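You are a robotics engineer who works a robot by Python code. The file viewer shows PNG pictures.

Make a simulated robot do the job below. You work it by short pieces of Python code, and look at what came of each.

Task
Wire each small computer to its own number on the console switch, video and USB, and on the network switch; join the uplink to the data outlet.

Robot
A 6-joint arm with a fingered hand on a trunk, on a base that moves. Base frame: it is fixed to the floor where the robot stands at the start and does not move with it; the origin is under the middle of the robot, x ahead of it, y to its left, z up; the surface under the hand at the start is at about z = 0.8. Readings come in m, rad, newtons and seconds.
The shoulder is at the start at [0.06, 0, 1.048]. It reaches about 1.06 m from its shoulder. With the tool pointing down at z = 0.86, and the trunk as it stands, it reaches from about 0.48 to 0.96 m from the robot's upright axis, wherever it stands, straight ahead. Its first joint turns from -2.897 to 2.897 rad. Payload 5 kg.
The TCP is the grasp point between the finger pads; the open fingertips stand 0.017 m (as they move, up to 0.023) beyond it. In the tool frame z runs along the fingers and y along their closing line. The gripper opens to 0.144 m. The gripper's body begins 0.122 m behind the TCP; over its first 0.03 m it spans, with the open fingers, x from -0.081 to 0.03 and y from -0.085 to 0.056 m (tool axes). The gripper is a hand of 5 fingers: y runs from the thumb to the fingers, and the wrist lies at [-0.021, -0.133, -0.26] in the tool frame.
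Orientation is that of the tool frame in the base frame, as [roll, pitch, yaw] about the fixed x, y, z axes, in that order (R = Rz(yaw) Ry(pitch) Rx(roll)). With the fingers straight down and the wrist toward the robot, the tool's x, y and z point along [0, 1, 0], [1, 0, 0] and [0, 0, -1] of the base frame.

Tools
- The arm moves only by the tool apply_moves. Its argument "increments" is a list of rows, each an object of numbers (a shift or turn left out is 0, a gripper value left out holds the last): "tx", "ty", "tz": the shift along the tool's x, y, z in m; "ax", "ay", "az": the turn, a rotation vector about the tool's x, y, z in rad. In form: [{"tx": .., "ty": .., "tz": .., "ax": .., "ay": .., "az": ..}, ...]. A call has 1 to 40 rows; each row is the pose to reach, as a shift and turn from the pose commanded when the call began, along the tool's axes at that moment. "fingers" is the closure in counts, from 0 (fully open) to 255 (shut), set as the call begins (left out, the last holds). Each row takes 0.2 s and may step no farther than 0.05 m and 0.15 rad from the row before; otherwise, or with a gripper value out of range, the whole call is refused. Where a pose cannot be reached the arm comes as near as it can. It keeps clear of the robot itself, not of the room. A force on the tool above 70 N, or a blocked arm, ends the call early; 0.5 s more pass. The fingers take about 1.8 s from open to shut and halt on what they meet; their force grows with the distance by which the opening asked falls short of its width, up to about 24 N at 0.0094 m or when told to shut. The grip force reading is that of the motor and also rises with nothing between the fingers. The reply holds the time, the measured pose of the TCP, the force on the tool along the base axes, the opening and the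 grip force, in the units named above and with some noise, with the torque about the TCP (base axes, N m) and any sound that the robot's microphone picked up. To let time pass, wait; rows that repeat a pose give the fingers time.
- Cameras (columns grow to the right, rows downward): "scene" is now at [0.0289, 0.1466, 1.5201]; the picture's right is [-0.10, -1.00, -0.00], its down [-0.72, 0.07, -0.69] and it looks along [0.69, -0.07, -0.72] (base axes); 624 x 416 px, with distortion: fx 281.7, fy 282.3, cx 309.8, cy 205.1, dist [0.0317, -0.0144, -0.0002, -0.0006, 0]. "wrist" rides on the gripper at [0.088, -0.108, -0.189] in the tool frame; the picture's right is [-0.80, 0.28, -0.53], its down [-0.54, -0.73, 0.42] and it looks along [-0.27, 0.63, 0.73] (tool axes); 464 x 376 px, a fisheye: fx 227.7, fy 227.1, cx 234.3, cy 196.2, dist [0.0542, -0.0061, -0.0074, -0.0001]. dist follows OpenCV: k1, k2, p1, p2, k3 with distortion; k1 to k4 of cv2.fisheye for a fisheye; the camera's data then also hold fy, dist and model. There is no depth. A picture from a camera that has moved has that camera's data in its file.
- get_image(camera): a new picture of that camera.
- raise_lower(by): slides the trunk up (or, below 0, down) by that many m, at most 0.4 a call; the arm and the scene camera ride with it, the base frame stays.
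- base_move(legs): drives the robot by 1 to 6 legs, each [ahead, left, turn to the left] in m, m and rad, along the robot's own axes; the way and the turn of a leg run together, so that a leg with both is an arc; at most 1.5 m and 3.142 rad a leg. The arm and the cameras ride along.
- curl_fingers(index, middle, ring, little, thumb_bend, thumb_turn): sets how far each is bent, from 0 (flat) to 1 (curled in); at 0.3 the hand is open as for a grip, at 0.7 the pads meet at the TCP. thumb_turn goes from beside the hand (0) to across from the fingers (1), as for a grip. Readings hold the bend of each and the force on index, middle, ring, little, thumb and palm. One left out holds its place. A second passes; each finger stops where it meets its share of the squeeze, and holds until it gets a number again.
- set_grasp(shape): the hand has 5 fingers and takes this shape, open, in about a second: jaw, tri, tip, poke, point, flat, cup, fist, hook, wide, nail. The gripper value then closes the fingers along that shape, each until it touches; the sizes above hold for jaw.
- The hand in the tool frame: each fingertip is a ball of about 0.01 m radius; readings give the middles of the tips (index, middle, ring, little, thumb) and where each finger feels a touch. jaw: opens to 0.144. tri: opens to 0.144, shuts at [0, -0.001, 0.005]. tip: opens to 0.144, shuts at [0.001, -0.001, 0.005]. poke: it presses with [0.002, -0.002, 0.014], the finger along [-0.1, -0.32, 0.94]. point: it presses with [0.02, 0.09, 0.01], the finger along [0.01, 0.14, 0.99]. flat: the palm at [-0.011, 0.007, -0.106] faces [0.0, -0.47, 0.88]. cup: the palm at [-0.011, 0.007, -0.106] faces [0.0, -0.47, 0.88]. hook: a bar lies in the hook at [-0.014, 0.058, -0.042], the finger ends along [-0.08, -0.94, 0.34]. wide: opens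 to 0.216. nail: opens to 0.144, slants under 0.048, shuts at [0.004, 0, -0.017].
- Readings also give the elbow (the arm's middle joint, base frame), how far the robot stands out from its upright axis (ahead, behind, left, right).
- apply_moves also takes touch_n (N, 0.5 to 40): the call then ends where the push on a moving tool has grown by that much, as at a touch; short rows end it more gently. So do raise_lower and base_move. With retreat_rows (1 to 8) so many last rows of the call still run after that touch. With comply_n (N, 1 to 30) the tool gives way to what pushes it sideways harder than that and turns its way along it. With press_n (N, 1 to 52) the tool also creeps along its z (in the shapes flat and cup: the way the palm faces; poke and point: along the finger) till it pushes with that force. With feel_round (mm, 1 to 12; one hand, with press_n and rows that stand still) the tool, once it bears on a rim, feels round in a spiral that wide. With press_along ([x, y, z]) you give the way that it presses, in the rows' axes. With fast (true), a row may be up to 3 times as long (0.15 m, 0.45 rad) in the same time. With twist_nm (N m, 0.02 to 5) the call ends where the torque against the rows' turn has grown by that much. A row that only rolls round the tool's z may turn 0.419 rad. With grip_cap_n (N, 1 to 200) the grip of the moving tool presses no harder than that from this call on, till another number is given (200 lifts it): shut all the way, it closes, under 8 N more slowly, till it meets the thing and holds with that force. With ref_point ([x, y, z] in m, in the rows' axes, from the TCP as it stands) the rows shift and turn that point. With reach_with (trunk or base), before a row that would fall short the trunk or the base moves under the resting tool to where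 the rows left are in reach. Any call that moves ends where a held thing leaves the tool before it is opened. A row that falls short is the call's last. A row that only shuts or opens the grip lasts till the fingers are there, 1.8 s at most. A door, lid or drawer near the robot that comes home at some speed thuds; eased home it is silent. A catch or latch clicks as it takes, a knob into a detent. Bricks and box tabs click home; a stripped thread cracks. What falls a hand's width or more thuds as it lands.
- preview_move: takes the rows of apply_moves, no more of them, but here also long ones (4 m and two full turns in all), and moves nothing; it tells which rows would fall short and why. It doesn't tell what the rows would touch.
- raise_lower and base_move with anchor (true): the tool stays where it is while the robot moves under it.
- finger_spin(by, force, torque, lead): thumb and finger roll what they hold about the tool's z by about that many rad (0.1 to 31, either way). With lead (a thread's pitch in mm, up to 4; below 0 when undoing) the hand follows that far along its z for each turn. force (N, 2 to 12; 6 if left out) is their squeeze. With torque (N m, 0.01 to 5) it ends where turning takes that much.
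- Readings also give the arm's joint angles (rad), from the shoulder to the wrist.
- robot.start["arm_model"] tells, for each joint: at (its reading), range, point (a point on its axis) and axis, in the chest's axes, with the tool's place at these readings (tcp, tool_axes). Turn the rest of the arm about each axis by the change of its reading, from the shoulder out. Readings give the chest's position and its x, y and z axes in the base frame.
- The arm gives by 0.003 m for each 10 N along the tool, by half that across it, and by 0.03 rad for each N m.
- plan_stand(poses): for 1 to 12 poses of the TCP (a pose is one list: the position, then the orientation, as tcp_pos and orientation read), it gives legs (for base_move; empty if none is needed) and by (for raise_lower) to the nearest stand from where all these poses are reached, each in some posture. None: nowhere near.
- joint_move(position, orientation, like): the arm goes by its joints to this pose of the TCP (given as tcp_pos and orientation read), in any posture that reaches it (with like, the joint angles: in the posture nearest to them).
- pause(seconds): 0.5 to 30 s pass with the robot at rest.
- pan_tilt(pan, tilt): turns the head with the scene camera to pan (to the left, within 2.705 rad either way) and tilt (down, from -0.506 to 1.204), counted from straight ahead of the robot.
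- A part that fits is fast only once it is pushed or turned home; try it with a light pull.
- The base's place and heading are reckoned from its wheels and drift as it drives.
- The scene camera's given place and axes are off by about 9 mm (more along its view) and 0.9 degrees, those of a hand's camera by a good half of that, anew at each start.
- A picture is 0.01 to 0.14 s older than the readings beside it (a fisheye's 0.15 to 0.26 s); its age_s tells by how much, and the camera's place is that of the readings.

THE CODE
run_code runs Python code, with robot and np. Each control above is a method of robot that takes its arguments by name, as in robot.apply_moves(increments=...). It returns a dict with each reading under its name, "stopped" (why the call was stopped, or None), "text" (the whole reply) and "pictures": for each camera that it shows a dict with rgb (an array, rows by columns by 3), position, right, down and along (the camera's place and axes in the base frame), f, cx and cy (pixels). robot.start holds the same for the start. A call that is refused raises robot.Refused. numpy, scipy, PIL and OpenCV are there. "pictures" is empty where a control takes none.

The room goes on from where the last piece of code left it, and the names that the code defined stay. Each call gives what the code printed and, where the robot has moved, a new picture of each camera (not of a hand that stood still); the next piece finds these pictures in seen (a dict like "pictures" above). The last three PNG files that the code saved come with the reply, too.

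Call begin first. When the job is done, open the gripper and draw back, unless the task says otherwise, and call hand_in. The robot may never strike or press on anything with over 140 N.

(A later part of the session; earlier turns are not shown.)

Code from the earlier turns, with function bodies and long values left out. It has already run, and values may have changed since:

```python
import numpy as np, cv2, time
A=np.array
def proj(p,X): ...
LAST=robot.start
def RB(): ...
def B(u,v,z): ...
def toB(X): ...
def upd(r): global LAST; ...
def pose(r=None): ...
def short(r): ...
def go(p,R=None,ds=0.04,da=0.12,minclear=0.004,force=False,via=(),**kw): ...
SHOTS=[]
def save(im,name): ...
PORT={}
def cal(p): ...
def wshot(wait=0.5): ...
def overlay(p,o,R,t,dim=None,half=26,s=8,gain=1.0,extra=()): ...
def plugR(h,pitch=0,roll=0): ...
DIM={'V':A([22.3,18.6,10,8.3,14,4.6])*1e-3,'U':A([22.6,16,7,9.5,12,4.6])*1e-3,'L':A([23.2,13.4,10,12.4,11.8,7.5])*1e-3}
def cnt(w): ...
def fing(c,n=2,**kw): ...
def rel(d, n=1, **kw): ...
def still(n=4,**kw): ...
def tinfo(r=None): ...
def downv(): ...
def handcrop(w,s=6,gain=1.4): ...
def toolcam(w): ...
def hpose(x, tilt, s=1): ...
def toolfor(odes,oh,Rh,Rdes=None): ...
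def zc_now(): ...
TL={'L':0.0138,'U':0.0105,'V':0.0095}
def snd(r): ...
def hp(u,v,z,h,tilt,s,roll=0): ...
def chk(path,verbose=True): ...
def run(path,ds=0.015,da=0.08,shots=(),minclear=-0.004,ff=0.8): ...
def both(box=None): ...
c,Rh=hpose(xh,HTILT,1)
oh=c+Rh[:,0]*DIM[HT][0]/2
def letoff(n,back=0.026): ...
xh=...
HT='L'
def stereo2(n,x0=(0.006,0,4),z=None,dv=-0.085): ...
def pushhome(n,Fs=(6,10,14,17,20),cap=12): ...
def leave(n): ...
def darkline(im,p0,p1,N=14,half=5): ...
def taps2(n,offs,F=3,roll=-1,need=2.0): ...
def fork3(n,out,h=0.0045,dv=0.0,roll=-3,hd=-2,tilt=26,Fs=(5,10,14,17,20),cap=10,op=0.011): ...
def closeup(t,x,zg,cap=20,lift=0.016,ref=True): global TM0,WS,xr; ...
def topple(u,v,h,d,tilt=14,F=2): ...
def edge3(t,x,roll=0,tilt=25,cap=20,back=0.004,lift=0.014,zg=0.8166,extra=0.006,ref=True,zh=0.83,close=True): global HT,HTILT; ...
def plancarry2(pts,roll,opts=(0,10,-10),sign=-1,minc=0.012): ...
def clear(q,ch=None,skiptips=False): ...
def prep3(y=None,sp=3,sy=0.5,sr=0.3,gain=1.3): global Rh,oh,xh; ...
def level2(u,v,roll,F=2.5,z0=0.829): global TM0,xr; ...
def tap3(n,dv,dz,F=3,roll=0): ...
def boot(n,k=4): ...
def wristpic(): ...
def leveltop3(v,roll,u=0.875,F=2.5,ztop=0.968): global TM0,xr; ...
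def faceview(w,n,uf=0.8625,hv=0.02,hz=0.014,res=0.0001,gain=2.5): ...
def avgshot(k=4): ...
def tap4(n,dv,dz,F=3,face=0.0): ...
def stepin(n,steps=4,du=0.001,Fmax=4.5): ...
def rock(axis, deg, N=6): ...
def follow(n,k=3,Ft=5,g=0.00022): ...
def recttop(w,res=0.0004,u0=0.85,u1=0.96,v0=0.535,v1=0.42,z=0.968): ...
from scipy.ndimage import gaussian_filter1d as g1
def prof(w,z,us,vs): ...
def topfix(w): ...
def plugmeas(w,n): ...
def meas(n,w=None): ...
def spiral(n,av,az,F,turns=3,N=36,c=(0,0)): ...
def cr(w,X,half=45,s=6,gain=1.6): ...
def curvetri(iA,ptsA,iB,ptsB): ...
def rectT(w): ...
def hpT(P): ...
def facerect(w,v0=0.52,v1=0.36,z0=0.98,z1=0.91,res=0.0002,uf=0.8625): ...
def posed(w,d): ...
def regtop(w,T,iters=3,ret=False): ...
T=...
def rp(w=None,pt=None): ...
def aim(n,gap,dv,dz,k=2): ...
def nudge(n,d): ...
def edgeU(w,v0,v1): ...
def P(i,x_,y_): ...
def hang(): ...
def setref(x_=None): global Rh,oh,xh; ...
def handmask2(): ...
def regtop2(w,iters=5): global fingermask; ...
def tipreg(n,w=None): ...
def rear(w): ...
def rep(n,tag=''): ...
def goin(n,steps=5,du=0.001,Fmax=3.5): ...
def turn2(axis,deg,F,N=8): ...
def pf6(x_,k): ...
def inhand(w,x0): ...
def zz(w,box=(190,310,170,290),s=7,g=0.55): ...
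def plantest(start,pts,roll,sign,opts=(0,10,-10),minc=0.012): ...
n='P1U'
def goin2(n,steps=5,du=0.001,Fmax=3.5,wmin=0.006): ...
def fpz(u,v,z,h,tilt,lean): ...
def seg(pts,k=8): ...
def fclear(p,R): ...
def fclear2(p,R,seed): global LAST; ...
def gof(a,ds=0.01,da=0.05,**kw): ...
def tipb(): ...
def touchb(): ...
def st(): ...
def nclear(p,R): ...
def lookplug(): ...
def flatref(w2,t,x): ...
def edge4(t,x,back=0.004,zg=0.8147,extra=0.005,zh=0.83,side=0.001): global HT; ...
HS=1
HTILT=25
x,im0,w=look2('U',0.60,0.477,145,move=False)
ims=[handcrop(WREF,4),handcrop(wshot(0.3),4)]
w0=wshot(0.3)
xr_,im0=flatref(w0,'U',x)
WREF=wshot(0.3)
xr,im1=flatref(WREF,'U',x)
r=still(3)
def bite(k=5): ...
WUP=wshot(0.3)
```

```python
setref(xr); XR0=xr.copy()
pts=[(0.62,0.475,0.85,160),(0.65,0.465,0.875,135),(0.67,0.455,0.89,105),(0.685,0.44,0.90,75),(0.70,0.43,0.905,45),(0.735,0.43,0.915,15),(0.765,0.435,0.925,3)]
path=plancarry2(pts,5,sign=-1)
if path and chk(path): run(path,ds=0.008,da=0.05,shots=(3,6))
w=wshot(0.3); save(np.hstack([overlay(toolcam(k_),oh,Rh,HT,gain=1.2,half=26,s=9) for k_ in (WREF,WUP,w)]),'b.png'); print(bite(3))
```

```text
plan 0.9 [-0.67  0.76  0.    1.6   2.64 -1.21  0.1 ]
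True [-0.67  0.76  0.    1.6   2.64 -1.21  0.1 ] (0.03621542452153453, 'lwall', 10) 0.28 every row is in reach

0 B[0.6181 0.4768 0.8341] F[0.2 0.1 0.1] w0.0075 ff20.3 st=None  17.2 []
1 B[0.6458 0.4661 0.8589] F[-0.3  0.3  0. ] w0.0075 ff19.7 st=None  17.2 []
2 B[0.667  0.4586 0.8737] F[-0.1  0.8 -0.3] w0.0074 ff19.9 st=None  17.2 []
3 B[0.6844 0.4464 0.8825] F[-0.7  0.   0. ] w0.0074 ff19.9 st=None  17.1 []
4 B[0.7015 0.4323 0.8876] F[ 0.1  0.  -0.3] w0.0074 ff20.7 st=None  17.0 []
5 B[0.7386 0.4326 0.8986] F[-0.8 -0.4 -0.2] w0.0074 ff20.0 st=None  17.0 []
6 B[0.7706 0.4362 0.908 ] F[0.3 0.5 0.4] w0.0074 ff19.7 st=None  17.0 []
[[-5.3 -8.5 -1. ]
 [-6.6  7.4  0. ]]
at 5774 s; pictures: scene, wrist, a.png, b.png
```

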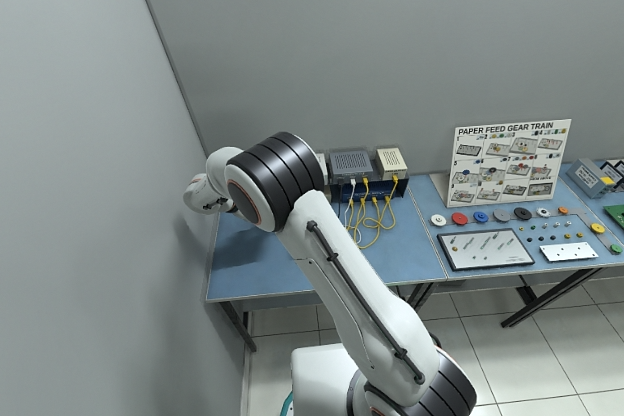

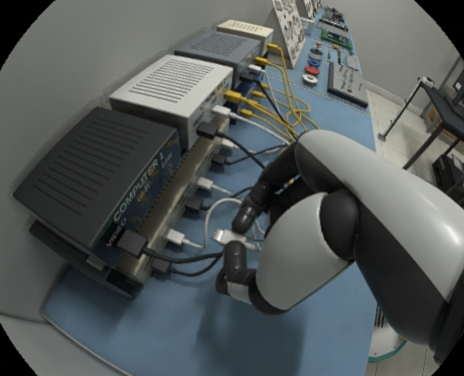

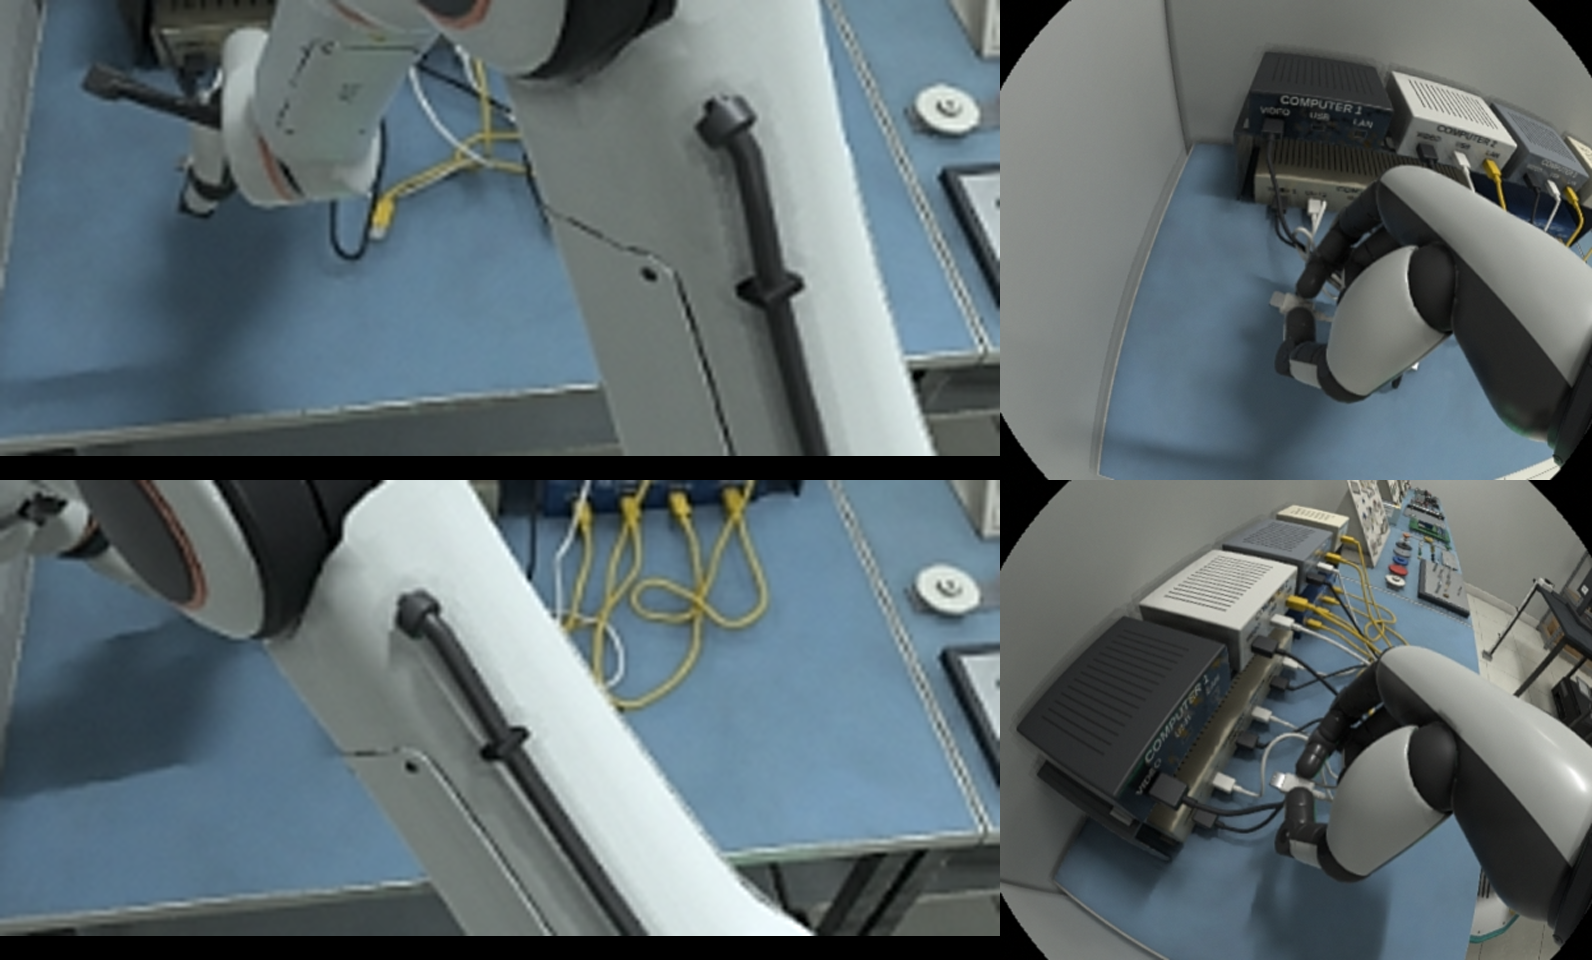

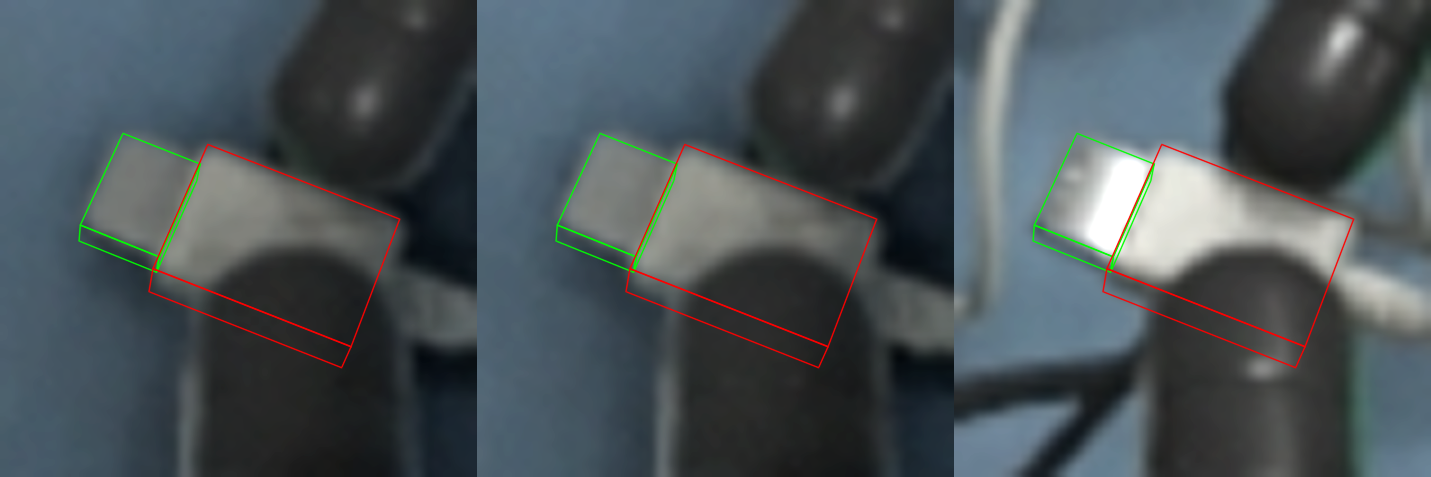

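```python
ims=[]
for a in [(0.785,0.437,0.945,3,45),(0.81,0.437,0.97,3,55),(0.83,0.437,0.99,3,60),(0.845,0.437,1.008,3,60)]:
    go(*hp(*a,1,5),ds=0.006,da=0.05); r=still(4); print(short(r),np.round(toB(A(r['mean force'])),2))
    w=wshot(0.3); ims.append(overlay(toolcam(w),oh,Rh,HT,gain=1.2,half=26,s=9))
    if np.linalg.norm(r['mean force'])>1.0 or LAST['width']<0.007: break
save(np.hstack(ims),'b.png'); save(both(),'a.png'); print(bite(3))
```

```text
B[0.7947 0.4391 0.9309] F[ 0.2 -0.7 -0.3] w0.0074 ff19.9 st=None  [-0.02  0.19  0.12]
B[0.8207 0.4382 0.9578] F[-0.1 -0.1  0.9] w0.0074 ff19.8 st=None  [ 0.03 -0.2  -0.41]
B[0.8419 0.4387 0.9778] F[-0.2 -0.8 -0.9] w0.0074 ff20.6 st=None  [-0.43 -0.31 -0.48]
B[0.8586 0.4394 0.9985] F[-0.7  0.  -0.6] w0.0074 ff19.5 st=None  [-0.1   0.01 -0.16]
[[-4.8 -8.3 -1. ]
 [-6.3  7.9 -0.1]]
at 5788 s; pictures: scene, wrist, b.png, a.png
```

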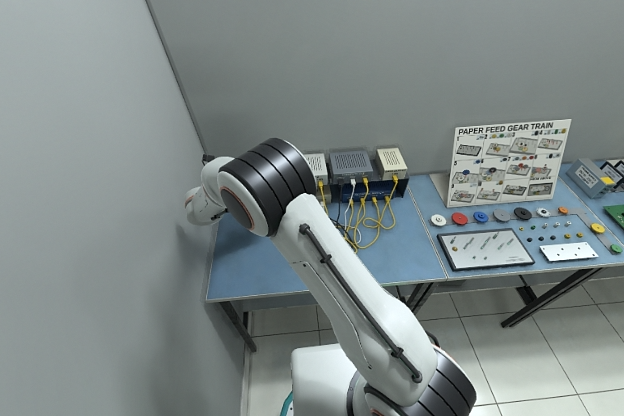

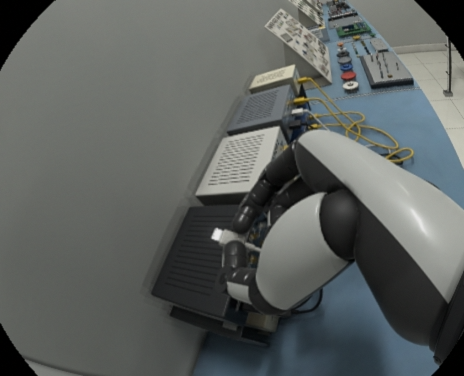

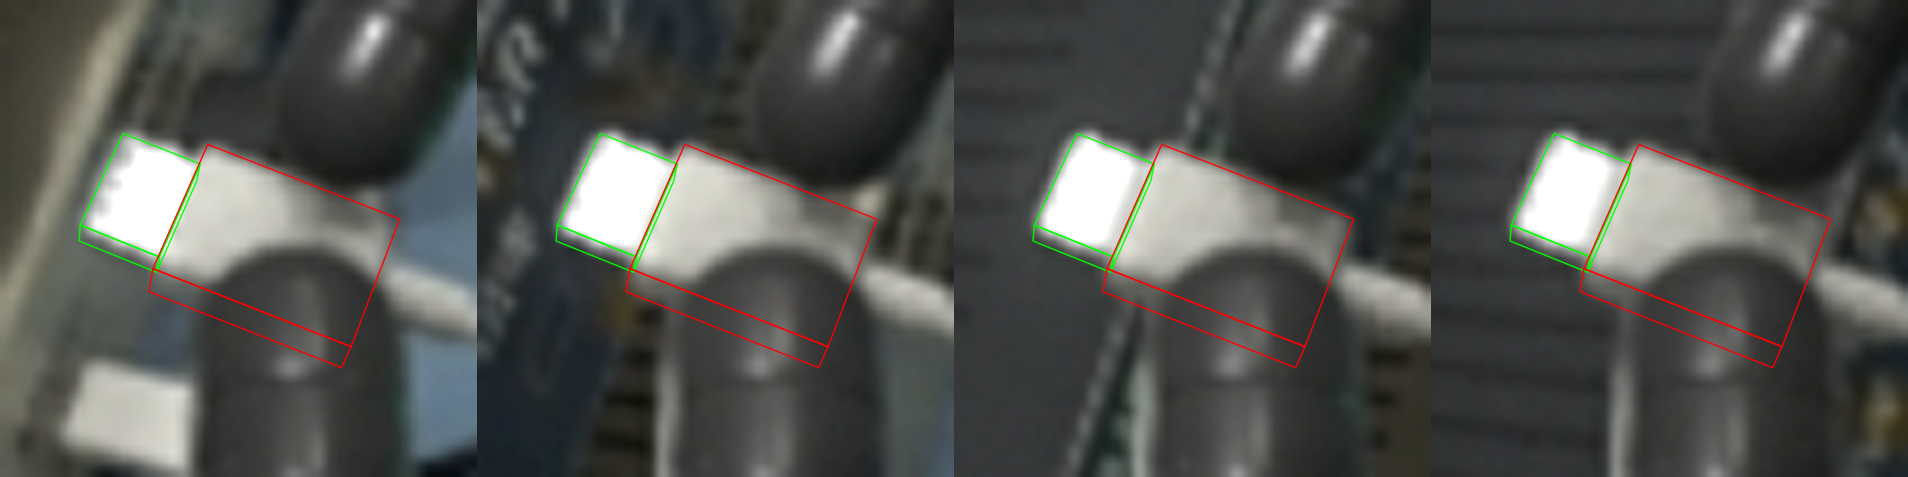

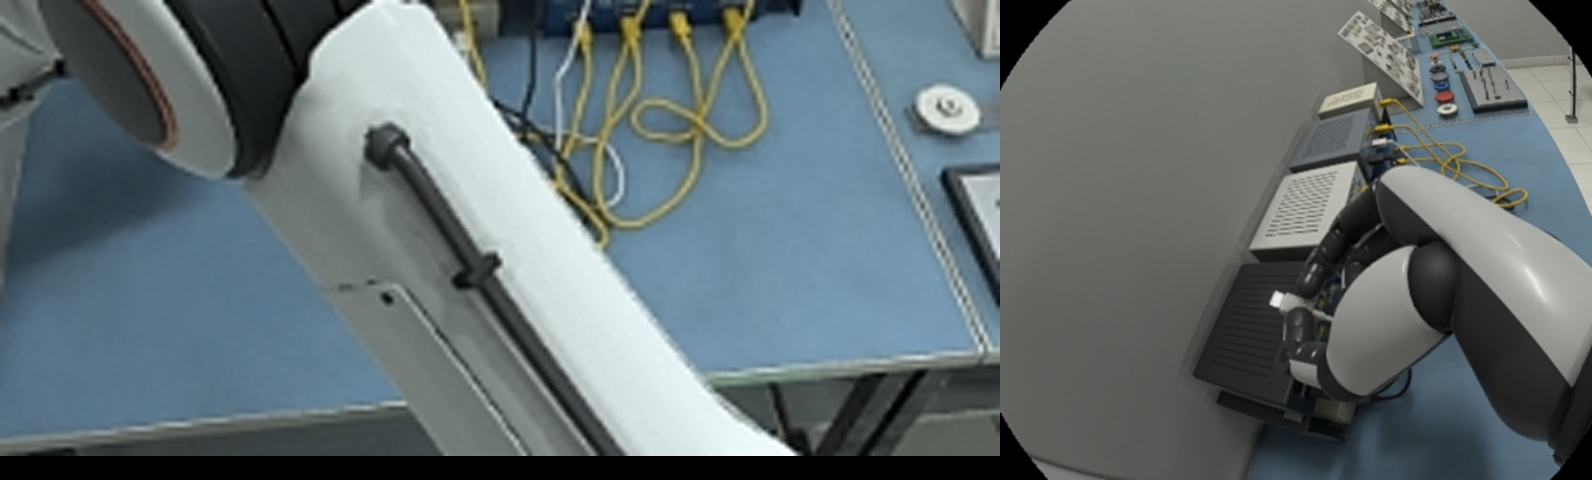

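```python
r=still(3); print(short(r),tinfo(),n,HS,HTILT,xr)
assert r['finger forces'][0]>10 and abs(zc_now()-1.008)<0.005
go(*hp(0.85,0.437,1.0,3,40,1,5),ds=0.006,da=0.05); go(*hp(0.866,0.437,0.993,3,25,1,5),ds=0.006,da=0.05); wa=wshot(0.3)
rel([0,0,-0.016],n=8,touch_n=1.2); r=still(6,press_n=1.8,press_along=downv()); print('zc %.4f'%zc_now(),r['mean force'],tinfo(),LAST['width']); WL=avgshot(2)
q=regtop(WL,T,iters=6); print('registered centre',toB(q['tp']+q['tR']@hpose(xh,HTILT,HS)[0]),q['d'])
rel([-0.001,0,0.005],n=3); wb=wshot(0.3); print(short(LAST),bite(3))
save(np.hstack([overlay(toolcam(k_),oh,Rh,HT,gain=1.1,half=26,s=9) for k_ in (WREF,wa,WL,wb)]),'b.png')
```

```text
B[0.8586 0.4394 0.9985] F[-0.7 -0.2 -0.2] w0.0074 ff19.7 st=None  ff[17.2, 0.1, 0.0, 0.0, 17.2, 0.0] tipI[0.0039, 0.0153, -0.0145] tipT[0.0026, -0.0161, -0.0174] touchI[-0.0018, 0.0084, -0.0083] touchT[-0.003, -0.0082, -0.0073] P1U 1 25 [ 0.0028 -0.0001 -0.005  -3.1606  0.5507 -4.8814]
zc 0.9819 [0.0, -0.38, 0.95] ff[17.3, 0.0, 0.0, 0.1, 17.3, 0.1] tipI[0.0039, 0.0153, -0.0145] tipT[0.0026, -0.0161, -0.0174] touchI[-0.002, 0.0081, -0.0067] touchT[-0.0036, -0.0081, -0.0069] 0.0074
registered centre [0.8695 0.4377 0.9705] [-0.0012 -0.     -0.0001  0.0025  0.0018 -0.001 ]
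B[0.8705 0.4372 0.9682] F[-0.6  0.6  0.6] w0.0074 ff19.9 st=None  [[-4.6 -8.3 -0.8]
 [-6.4  7.2  0.1]]
at 5800 s; pictures: scene, wrist, b.png
```

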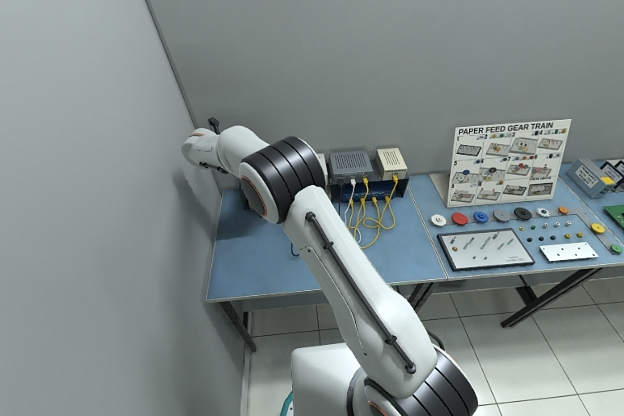

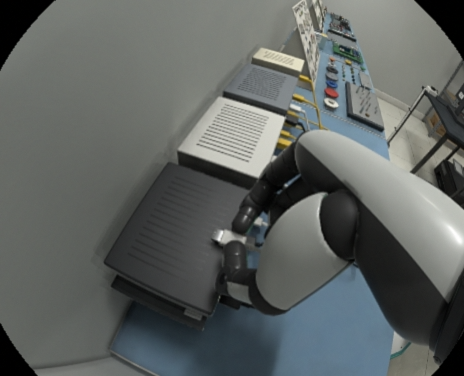

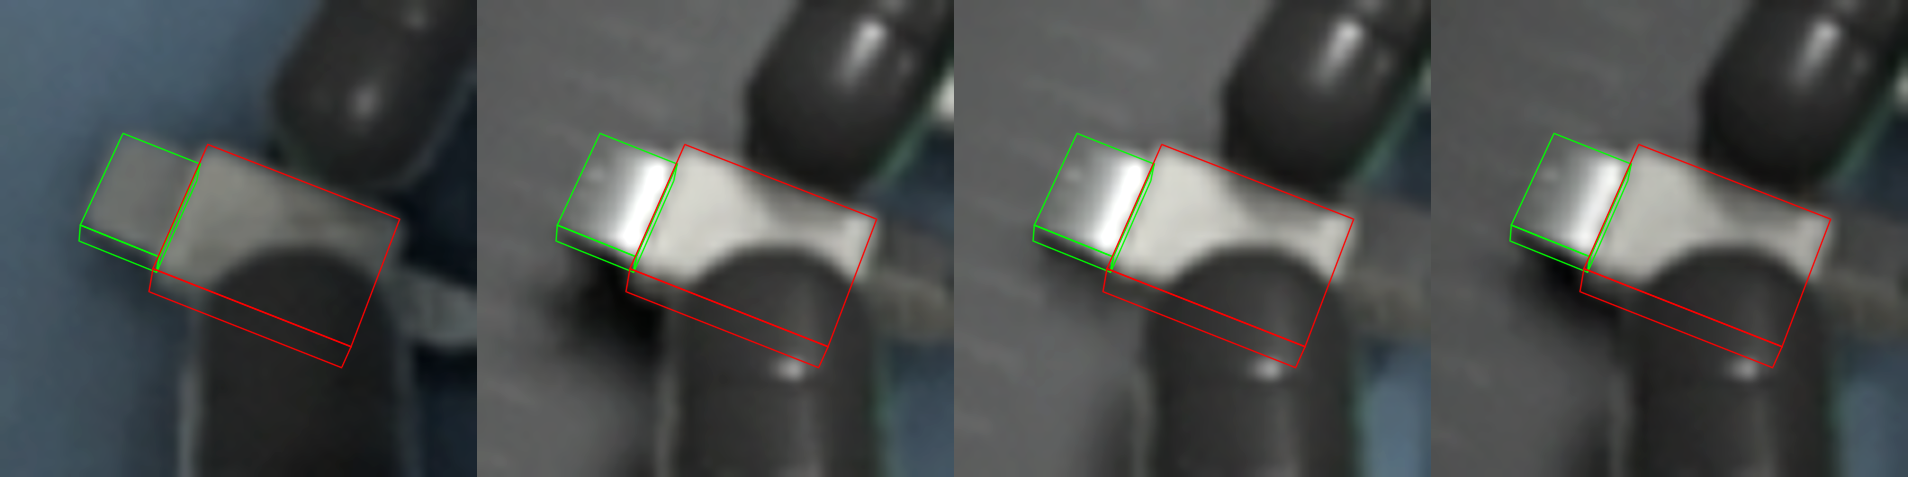

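```python
setref([0.0032,-0.0003,-0.0058,-3.2,0.5,-4.9]); xr=xh.copy()
rel([-0.046,0,0.001],n=8); r=go(*hp(0.818,0.4373,0.953,3,HTILT,1,5),ds=0.008); print(short(r))
p,R=toolfor(PORT[n]+B(-TL[HT]-0.007,0,0.002),oh,Rh,plugR(0)); r=go(p,R,ds=0.003,touch_n=2); print(short(r),tinfo())
def regm(n,k=3):
    return np.median([tipreg(n)[0] for i in range(k)],0)
def aim2(n,gap,dv,dz,k=2):
    for i in range(k):
        d=regm(n);e=A([-gap,dv,dz])-d
        if np.abs(e).max()<0.45: break
        rel(e/1000,n=2);still(2)
    d=regm(n);print('aim',np.round(d,1),hang(),np.round(toB(A(LAST.get('mean force',LAST['force']))),1),LAST['width'],tinfo());return d
d=aim2(n,2.5,0.3,-0.1); print(bite(3))
w=avgshot(2); save(np.hstack([overlay(toolcam(k_),oh,Rh,HT,gain=1.1,half=26,s=9) for k_ in (WL,w)]+[overlay(toolcam(w),oh,Rh,HT,gain=1.3,half=58,s=4)[:468,:468].copy() if False else cv2.resize(handcrop(w,4),(477,477))]),'b.png')
```

```text
B[0.8224 0.438  0.9348] F[-0.9 -0.2 -0.3] w0.0074 ff19.9 st=None 
B[0.8319 0.4395 0.9284] F[ 0.3 -0.2 -0.6] w0.0074 ff19.7 st=None  ff[17.0, 0.0, 0.0, 0.1, 17.1, 0.1] tipI[0.0039, 0.0153, -0.0145] tipT[0.0026, -0.0161, -0.0174] touchI[-0.0018, 0.0076, -0.0071] touchT[-0.0034, -0.0079, -0.0068]
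aim [-1.7 -0.  -0.5] [3.3 0.1 4.8] [-0.3 -0.5 -0.4] 0.0066 ff[17.9, 0.0, 0.0, 0.1, 17.9, 0.0] tipI[0.0051, 0.0151, -0.0155] tipT[0.003, -0.0157, -0.0165] touchI[-0.0011, 0.0084, -0.0065] touchT[-0.0026, -0.0074, -0.0073]
[[-3.9 -8.5 -1.5]
 [-5.5  7.4 -0.4]]
at 5814 s; pictures: scene, wrist, b.png
```

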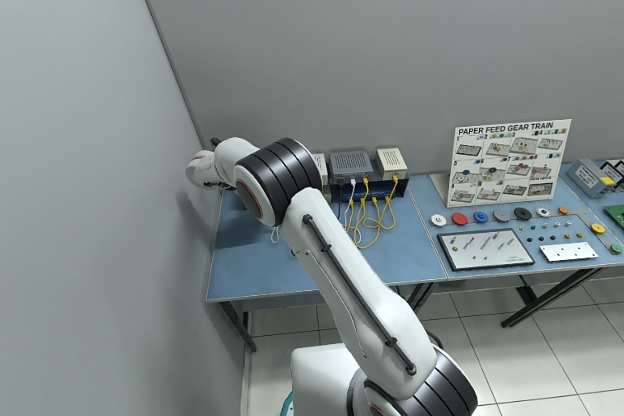

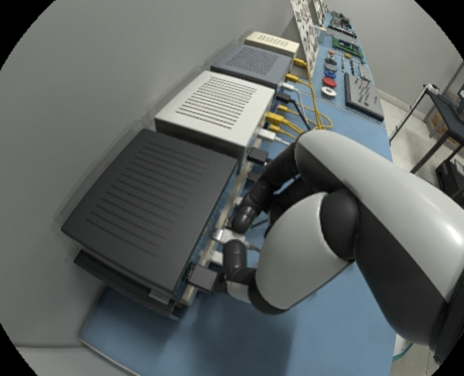

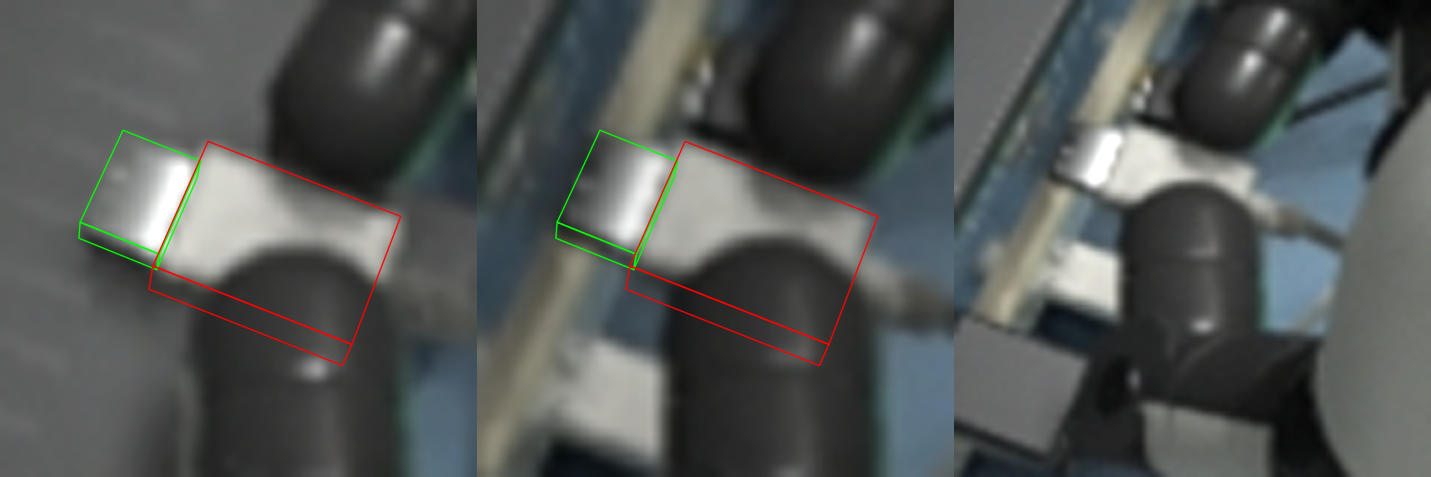

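```python
setref([0.004,-0.0002,-0.0054,-3.2,0.5,-4.9]); xr=xh.copy()
ims=[]
for k in range(5):
    r1=rel([0.0008,0.0001 if k<2 else 0,0.0001 if k<2 else 0],n=2);r=still(3);d,F,q=rep(n,str(snd(r1)+snd(r))); ims.append(overlay(toolcam(cal(SHOTS[-1])),oh,Rh,HT,gain=1.1,half=24,s=8))
    if -F[0]>2.2 or LAST['width']<0.006: break
print(bite(3)); save(np.hstack(ims),'b.png')
```

```text
[] [-0.8 -0.1 -0.5] rear -29.3 [3.3 0.1 4.8] [-0.3 -0.1 -0.1] tI 5.7 tT 3.0 0.0055 20.2
[[-3.4 -7.8 -2.1]
 [-6.1  7.6 -1.3]]
at 5817 s; pictures: scene, wrist, b.png
```

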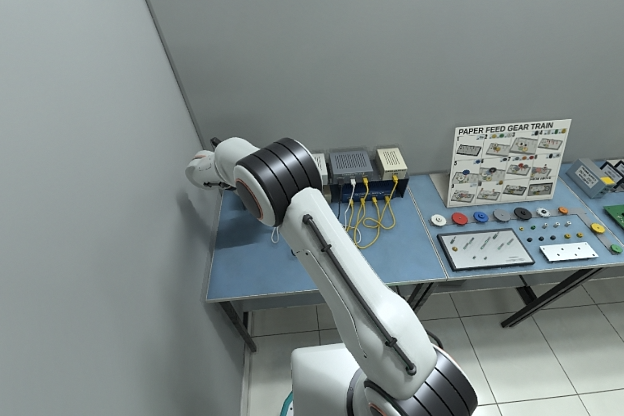

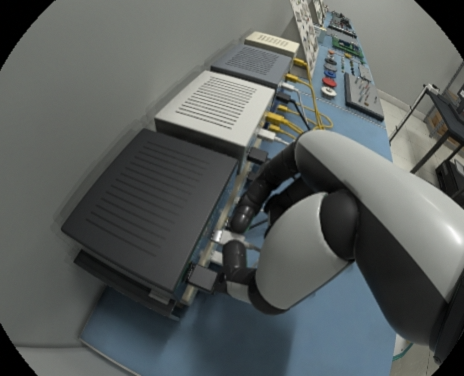

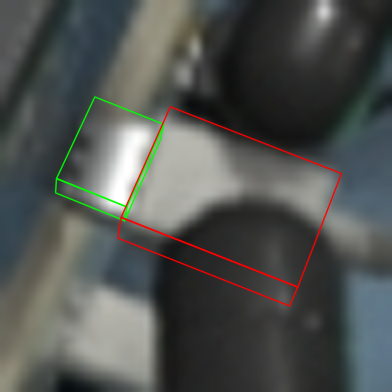

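```python
wprev=w; r=still(4); print(short(r),r['mean force'],tinfo()); w=avgshot(4); print(regm(n))
ims=[overlay(toolcam(k_),oh,Rh,HT,gain=1.15,half=22,s=14) for k_ in (WL,wprev,w)]
save(np.hstack(ims),'b.png')
```

```text
B[0.8392 0.4377 0.9251] F[-0.4 -0.2 -1. ] w0.0056 ff20.0 st=None  [-0.36, -0.01, -0.32] ff[17.0, 0.0, 0.1, 0.0, 17.3, 0.0] tipI[0.0057, 0.014, -0.0154] tipT[0.0031, -0.0159, -0.0168] touchI[0.0004, 0.0085, -0.0058] touchT[-0.0016, -0.0086, -0.0071]
[-0.8149 -0.0656 -0.5624]
at 5821 s; pictures: scene, wrist, b.png
```

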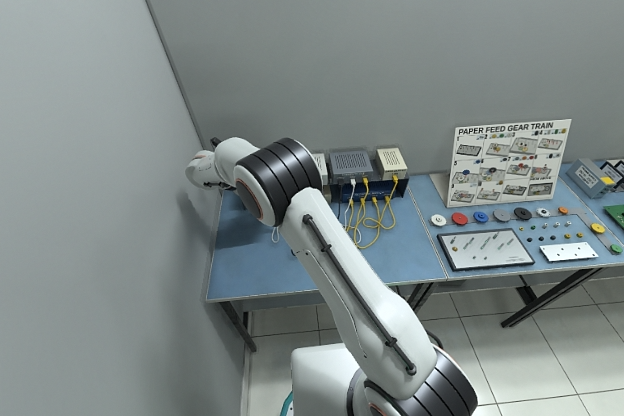

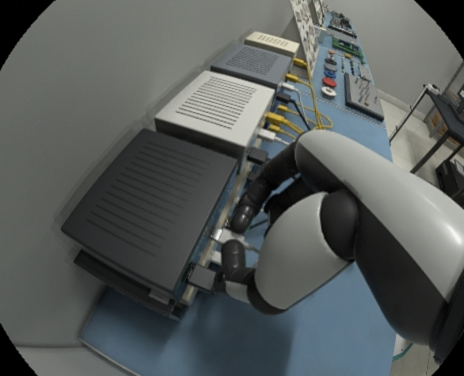

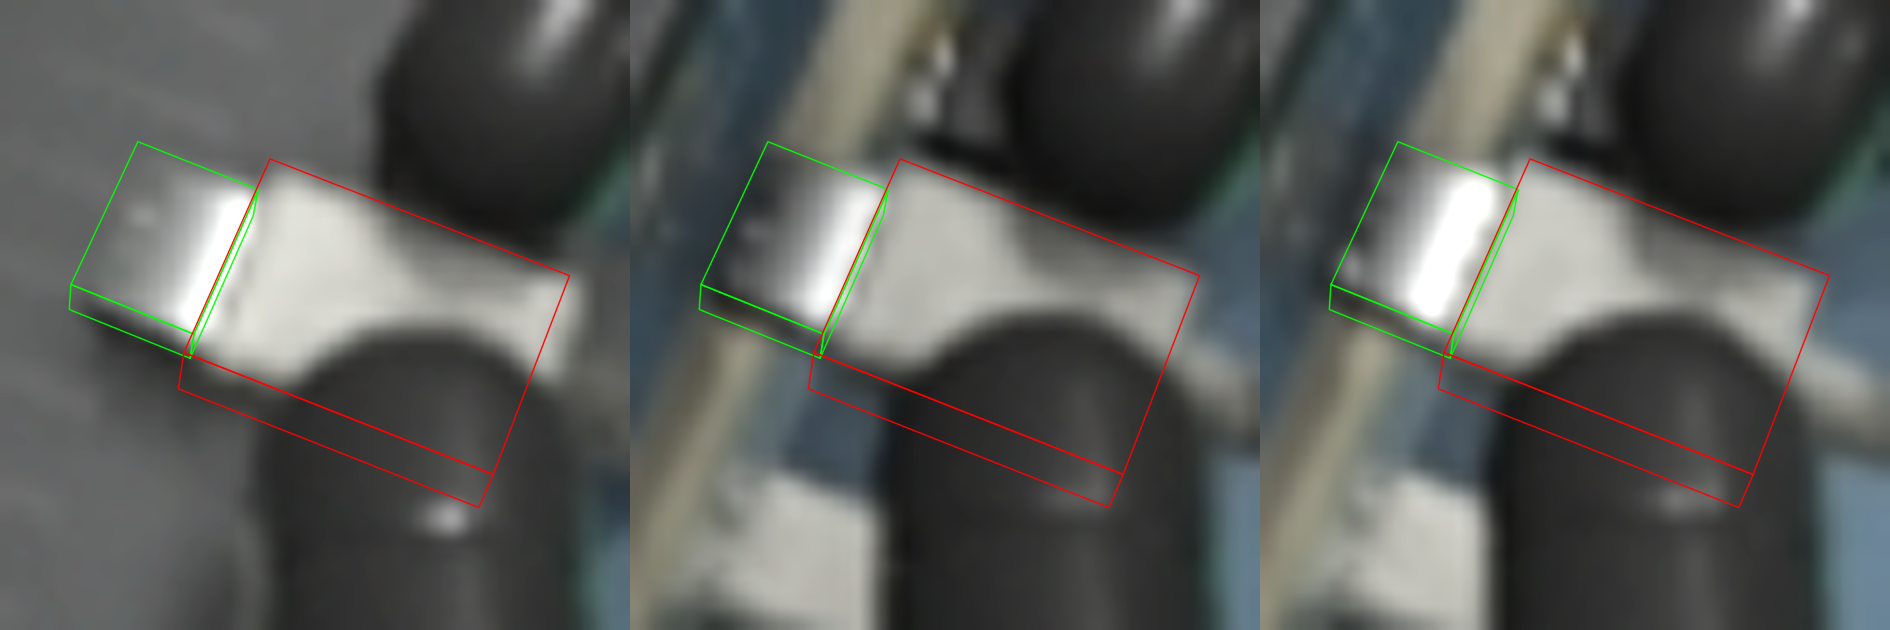

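```python
def rear2(w):
    tc=toolcam(w);s=np.arange(-0.029,-0.017,0.0001);P_=[]
    for y_ in (-0.0035,-0.0045,-0.0055,-0.0062):
        X=oh+np.outer(s,Rh[:,0])+Rh[:,1]*y_+Rh[:,2]*DIM[HT][2]/2;uv=proj(tc,X).astype(np.float32);P_.append(cv2.remap(w['rgb'][...,0].astype(np.float32),uv[None,:,0],uv[None,:,1],cv2.INTER_CUBIC)[0])
    P_=g1(np.mean(P_,0),4);return s[np.gradient(P_).argmax()]*1000+DIM[HT][0]*1000
print([round(rear2(k_),1) for k_ in (WL,wprev,w)])
def rep2(n,tag=''):
    w=avgshot(2);d,q=tipreg(n,w);F=toB(A(LAST.get('mean force',LAST['force'])));s=rear2(w)
    print(tag,np.round(d,1),'shift %.1f depth %.1f'%(s,d[0]+s),hang(),np.round(F,1),'tI %.1f tT %.1f'%(LAST['fingertips'][0][0]*1000,LAST['fingertips'][4][0]*1000),LAST['width'],LAST['finger_force'],LAST['finger forces']);return d,F,w
ims=[]
for k in range(4):
    r1=rel([0.0008,0.0001 if k<2 else 0,0.0001 if k<2 else 0],n=2);r=still(4);d,F,w=rep2(n,str(snd(r1)+snd(r))); ims.append(overlay(toolcam(w),oh,Rh,HT,gain=1.1,half=22,s=10))
    if -F[0]>2.0 or LAST['width']<0.0045: break
save(np.hstack(ims),'b.png')
```

```text
[np.float64(-1.5), np.float64(-0.2), np.float64(0.6)]
[] [-0.   0.1 -0.7] shift 0.6 depth 0.6 [3.3 0.1 4.8] [-0.3  0.4 -0.3] tI 5.7 tT 4.6 0.0061 20.0 [17.3, 0.0, 0.1, 0.0, 17.7, 0.1]
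[] [ 0.5  0.1 -0.1] shift 0.6 depth 1.1 [3.3 0.1 4.8] [-1.9 -0.4 -0.5] tI 5.7 tT 4.6 0.0061 20.2 [17.2, 0.1, 0.1, 0.1, 17.3, 0.1]
[] [ 1.4  0.2 -0.3] shift -0.4 depth 1.0 [3.3 0.1 4.8] [-0.3  0.8  0.3] tI 4.4 tT 3.2 0.0063 19.8 [18.6, 0.1, 0.0, 0.0, 19.2, 0.0]
[] [ 1.4  0.  -0.2] shift -0.5 depth 0.9 [3.3 0.1 4.8] [0.1 0.2 0.3] tI 4.4 tT 3.2 0.0062 20.4 [19.7, 0.1, 0.0, 0.0, 19.5, 0.0]
at 5832 s; pictures: scene, wrist, b.png
```

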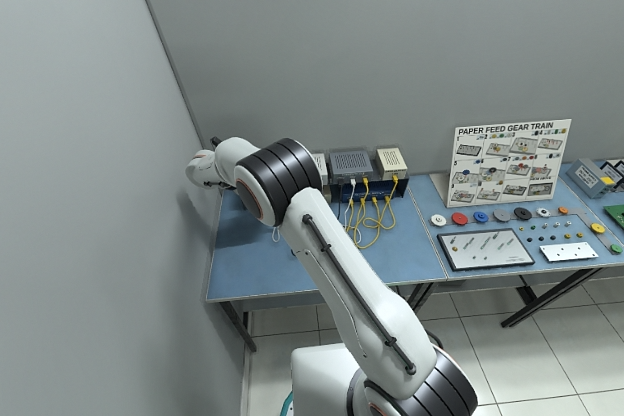

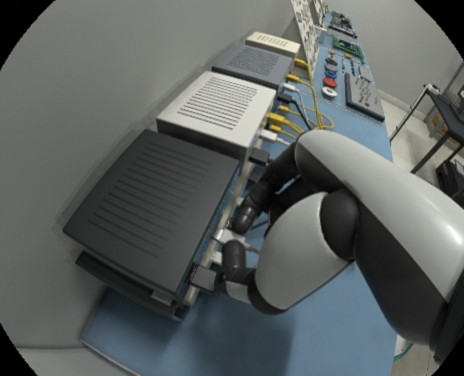

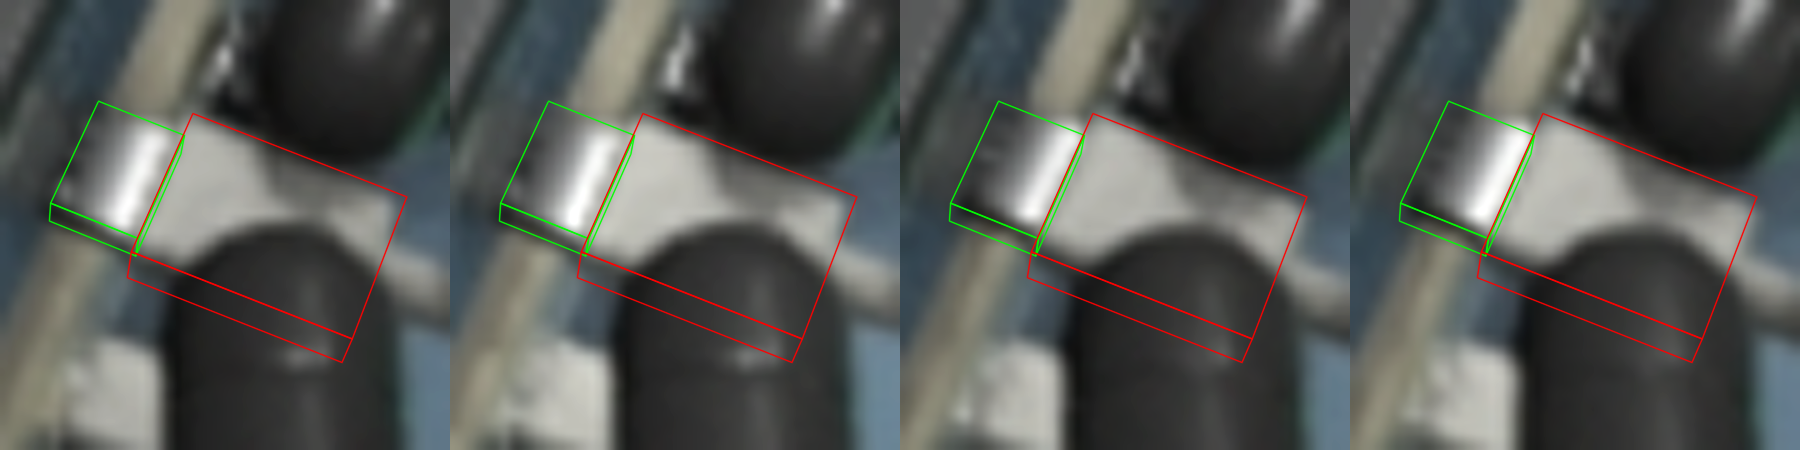

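```python
ims=[]
for k in range(4):
    r1=rel([0.0008,0,0],n=2);r=still(4);d,F,w=rep2(n,str(snd(r1)+snd(r))); ims.append(overlay(toolcam(w),oh,Rh,HT,gain=1.1,half=22,s=10))
    if -F[0]>3.0 or LAST['width']<0.0045: break
save(np.hstack(ims),'b.png'); print(bite(3))
```

```text
[] [ 1.8 -0.  -0.1] shift -0.6 depth 1.2 [3.3 0.1 4.8] [-1.9 -0.1  0.9] tI 4.4 tT 3.2 0.0063 20.3 [19.9, 0.0, 0.0, 0.0, 19.3, 0.0]
[] [ 2.8  0.3 -0.2] shift -0.7 depth 2.1 [3.3 0.  4.8] [-1.5 -2.  -0.4] tI 4.1 tT 2.8 0.0063 20.1 [20.1, 0.1, 0.0, 0.0, 18.1, 0.1]
[] [ 3.1  0.  -0.3] shift -1.0 depth 2.1 [3.3 0.  4.8] [-2.2 -1.6  0.3] tI 4.1 tT 2.8 0.0063 19.6 [20.0, 0.1, 0.0, 0.1, 18.3, 0.1]
[] [ 3.9 -0.7 -0.8] shift -1.4 depth 2.5 [3.3 0.  4.8] [-3.5 -2.1  0.2] tI 4.1 tT 2.3 0.0063 19.8 [19.7, 0.0, 0.0, 0.0, 18.1, 0.1]
[[-5.8 -8.3 -2. ]
 [-8.1  7.3 -2.8]]
at 5842 s; pictures: scene, wrist, b.png
```

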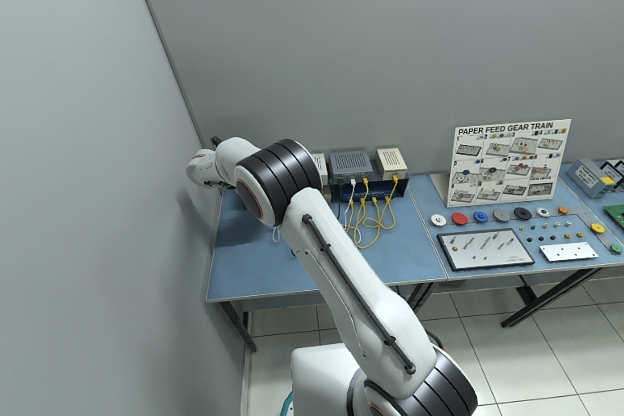

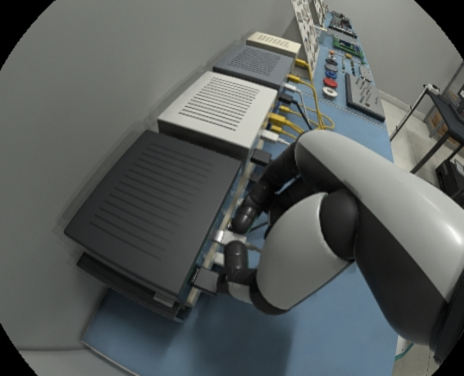

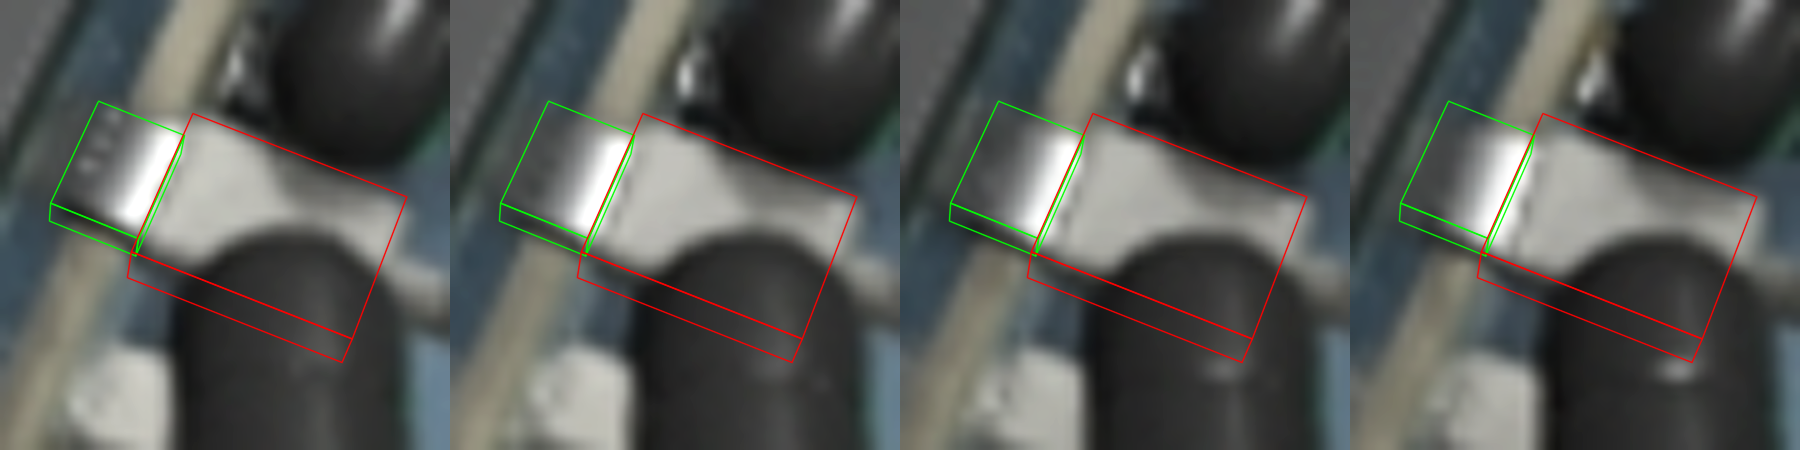

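```python
print(np.round(boot(n)*1000,1))
ims=[]
r=rel([0.0003,-0.0005,0.0008],n=2);r=still(4);d,F,w=rep2(n); ims.append(overlay(toolcam(w),oh,Rh,HT,gain=1.1,half=22,s=10))
for k in range(3):
    if -F[0]>5.0 or LAST['width']<0.0045: break
    r1=rel([0.0008,float(np.clip(F[1]*0.00015,-0.0004,0.0004)),float(np.clip(F[2]*0.00015,-0.0004,0.0004))],n=2);r=still(4);d,F,w=rep2(n,str(snd(r1)+snd(r))); ims.append(overlay(toolcam(w),oh,Rh,HT,gain=1.1,half=22,s=10))
save(np.hstack(ims),'b.png'); print(bite(3),np.round(boot(n)*1000,1))
```

```text
[-23.9  -1.7  -2.2]
 [ 3.9 -0.6 -0.2] shift -1.5 depth 2.4 [3.4 0.2 4.8] [-3.2 -0.9 -1. ] tI 4.1 tT 2.3 0.0062 19.4 [19.0, 0.0, 0.0, 0.0, 18.4, 0.0]
[] [ 4.2 -0.8  0.1] shift -1.4 depth 2.8 [3.5 0.2 4.9] [-5.3 -0.8 -0.7] tI 4.1 tT 2.3 0.0066 19.6 [19.1, 0.0, 0.0, 0.0, 18.8, 0.0]
[[-5.4 -8.8 -1.7]
 [-6.8  7.6 -1.7]] [-22.6   0.2  -0.4]
at 5851 s; pictures: scene, wrist, b.png
```

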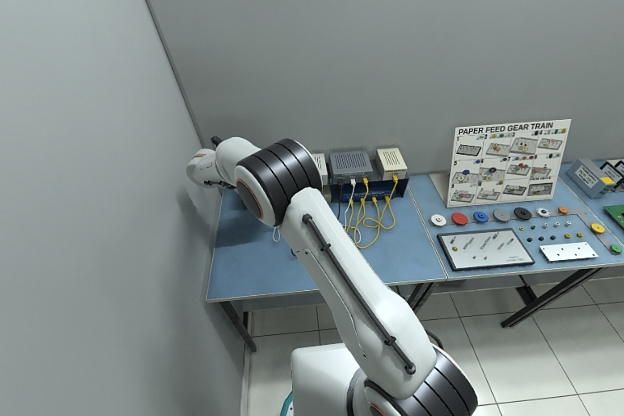

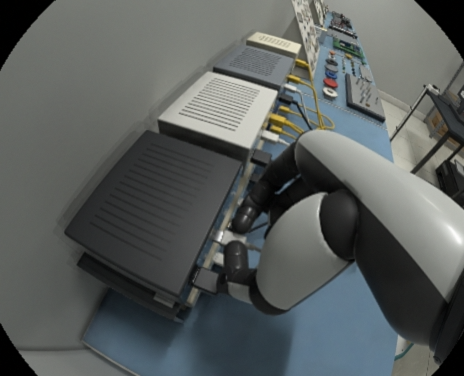

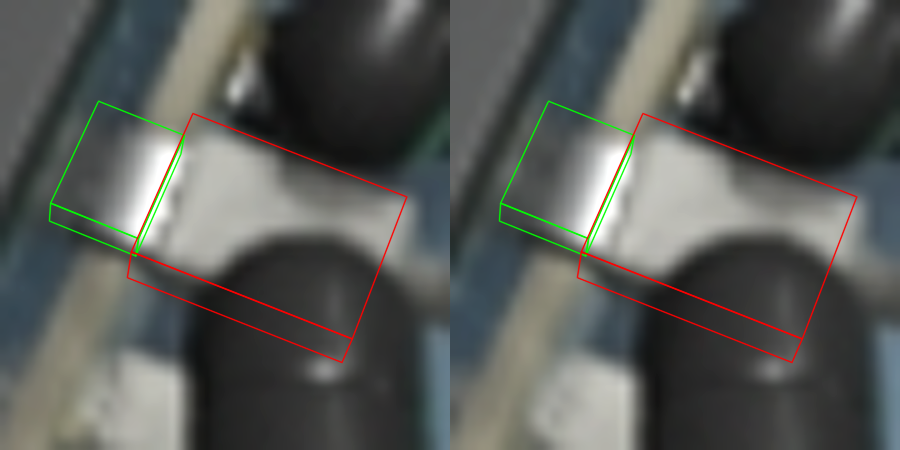

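```python
def rock2(axis,deg,du=0,N=6):
    p0,R0=pose();pt=oh+Rh[:,0]*(TL[HT]-0.002);a=R0.T@RB()[:,axis]*np.radians(deg);t_=R0.T@RB()[:,0]*du
    rows=[dict(tx=float(t_[0]*k/N),ty=float(t_[1]*k/N),tz=float(t_[2]*k/N),ax=float(a[0]*k/N),ay=float(a[1]*k/N),az=float(a[2]*k/N)) for k in list(range(1,N+1))+[N,N,N,N]]
    r=upd(robot.apply_moves(increments=rows,ref_point=[float(c) for c in pt]));return rep2(n,'rock %d %+.1f %s'%(axis,deg,snd(r)))
d,F,w=rock2(0,-2.5); ims=[overlay(toolcam(w),oh,Rh,HT,gain=1.1,half=22,s=10),cv2.resize(handcrop(w,4),(450,450))]; save(np.hstack(ims),'b.png'); print(tinfo())
```

```text
rock 0 -2.5 [] [ 4.4 -0.4 -0.7] shift -1.3 depth 3.1 [3.3 0.6 2.8] [-6.  -0.7 -0. ] tI 4.1 tT 2.6 0.0068 19.8 [19.3, 0.0, 0.0, 0.0, 19.5, 0.0]
ff[19.3, 0.0, 0.0, 0.0, 19.5, 0.0] tipI[0.0041, 0.0145, -0.0155] tipT[0.0026, -0.0153, -0.0169] touchI[-0.002, 0.008, -0.0071] touchT[-0.0027, -0.0087, -0.0059]
at 5854 s; pictures: scene, wrist, b.png
```

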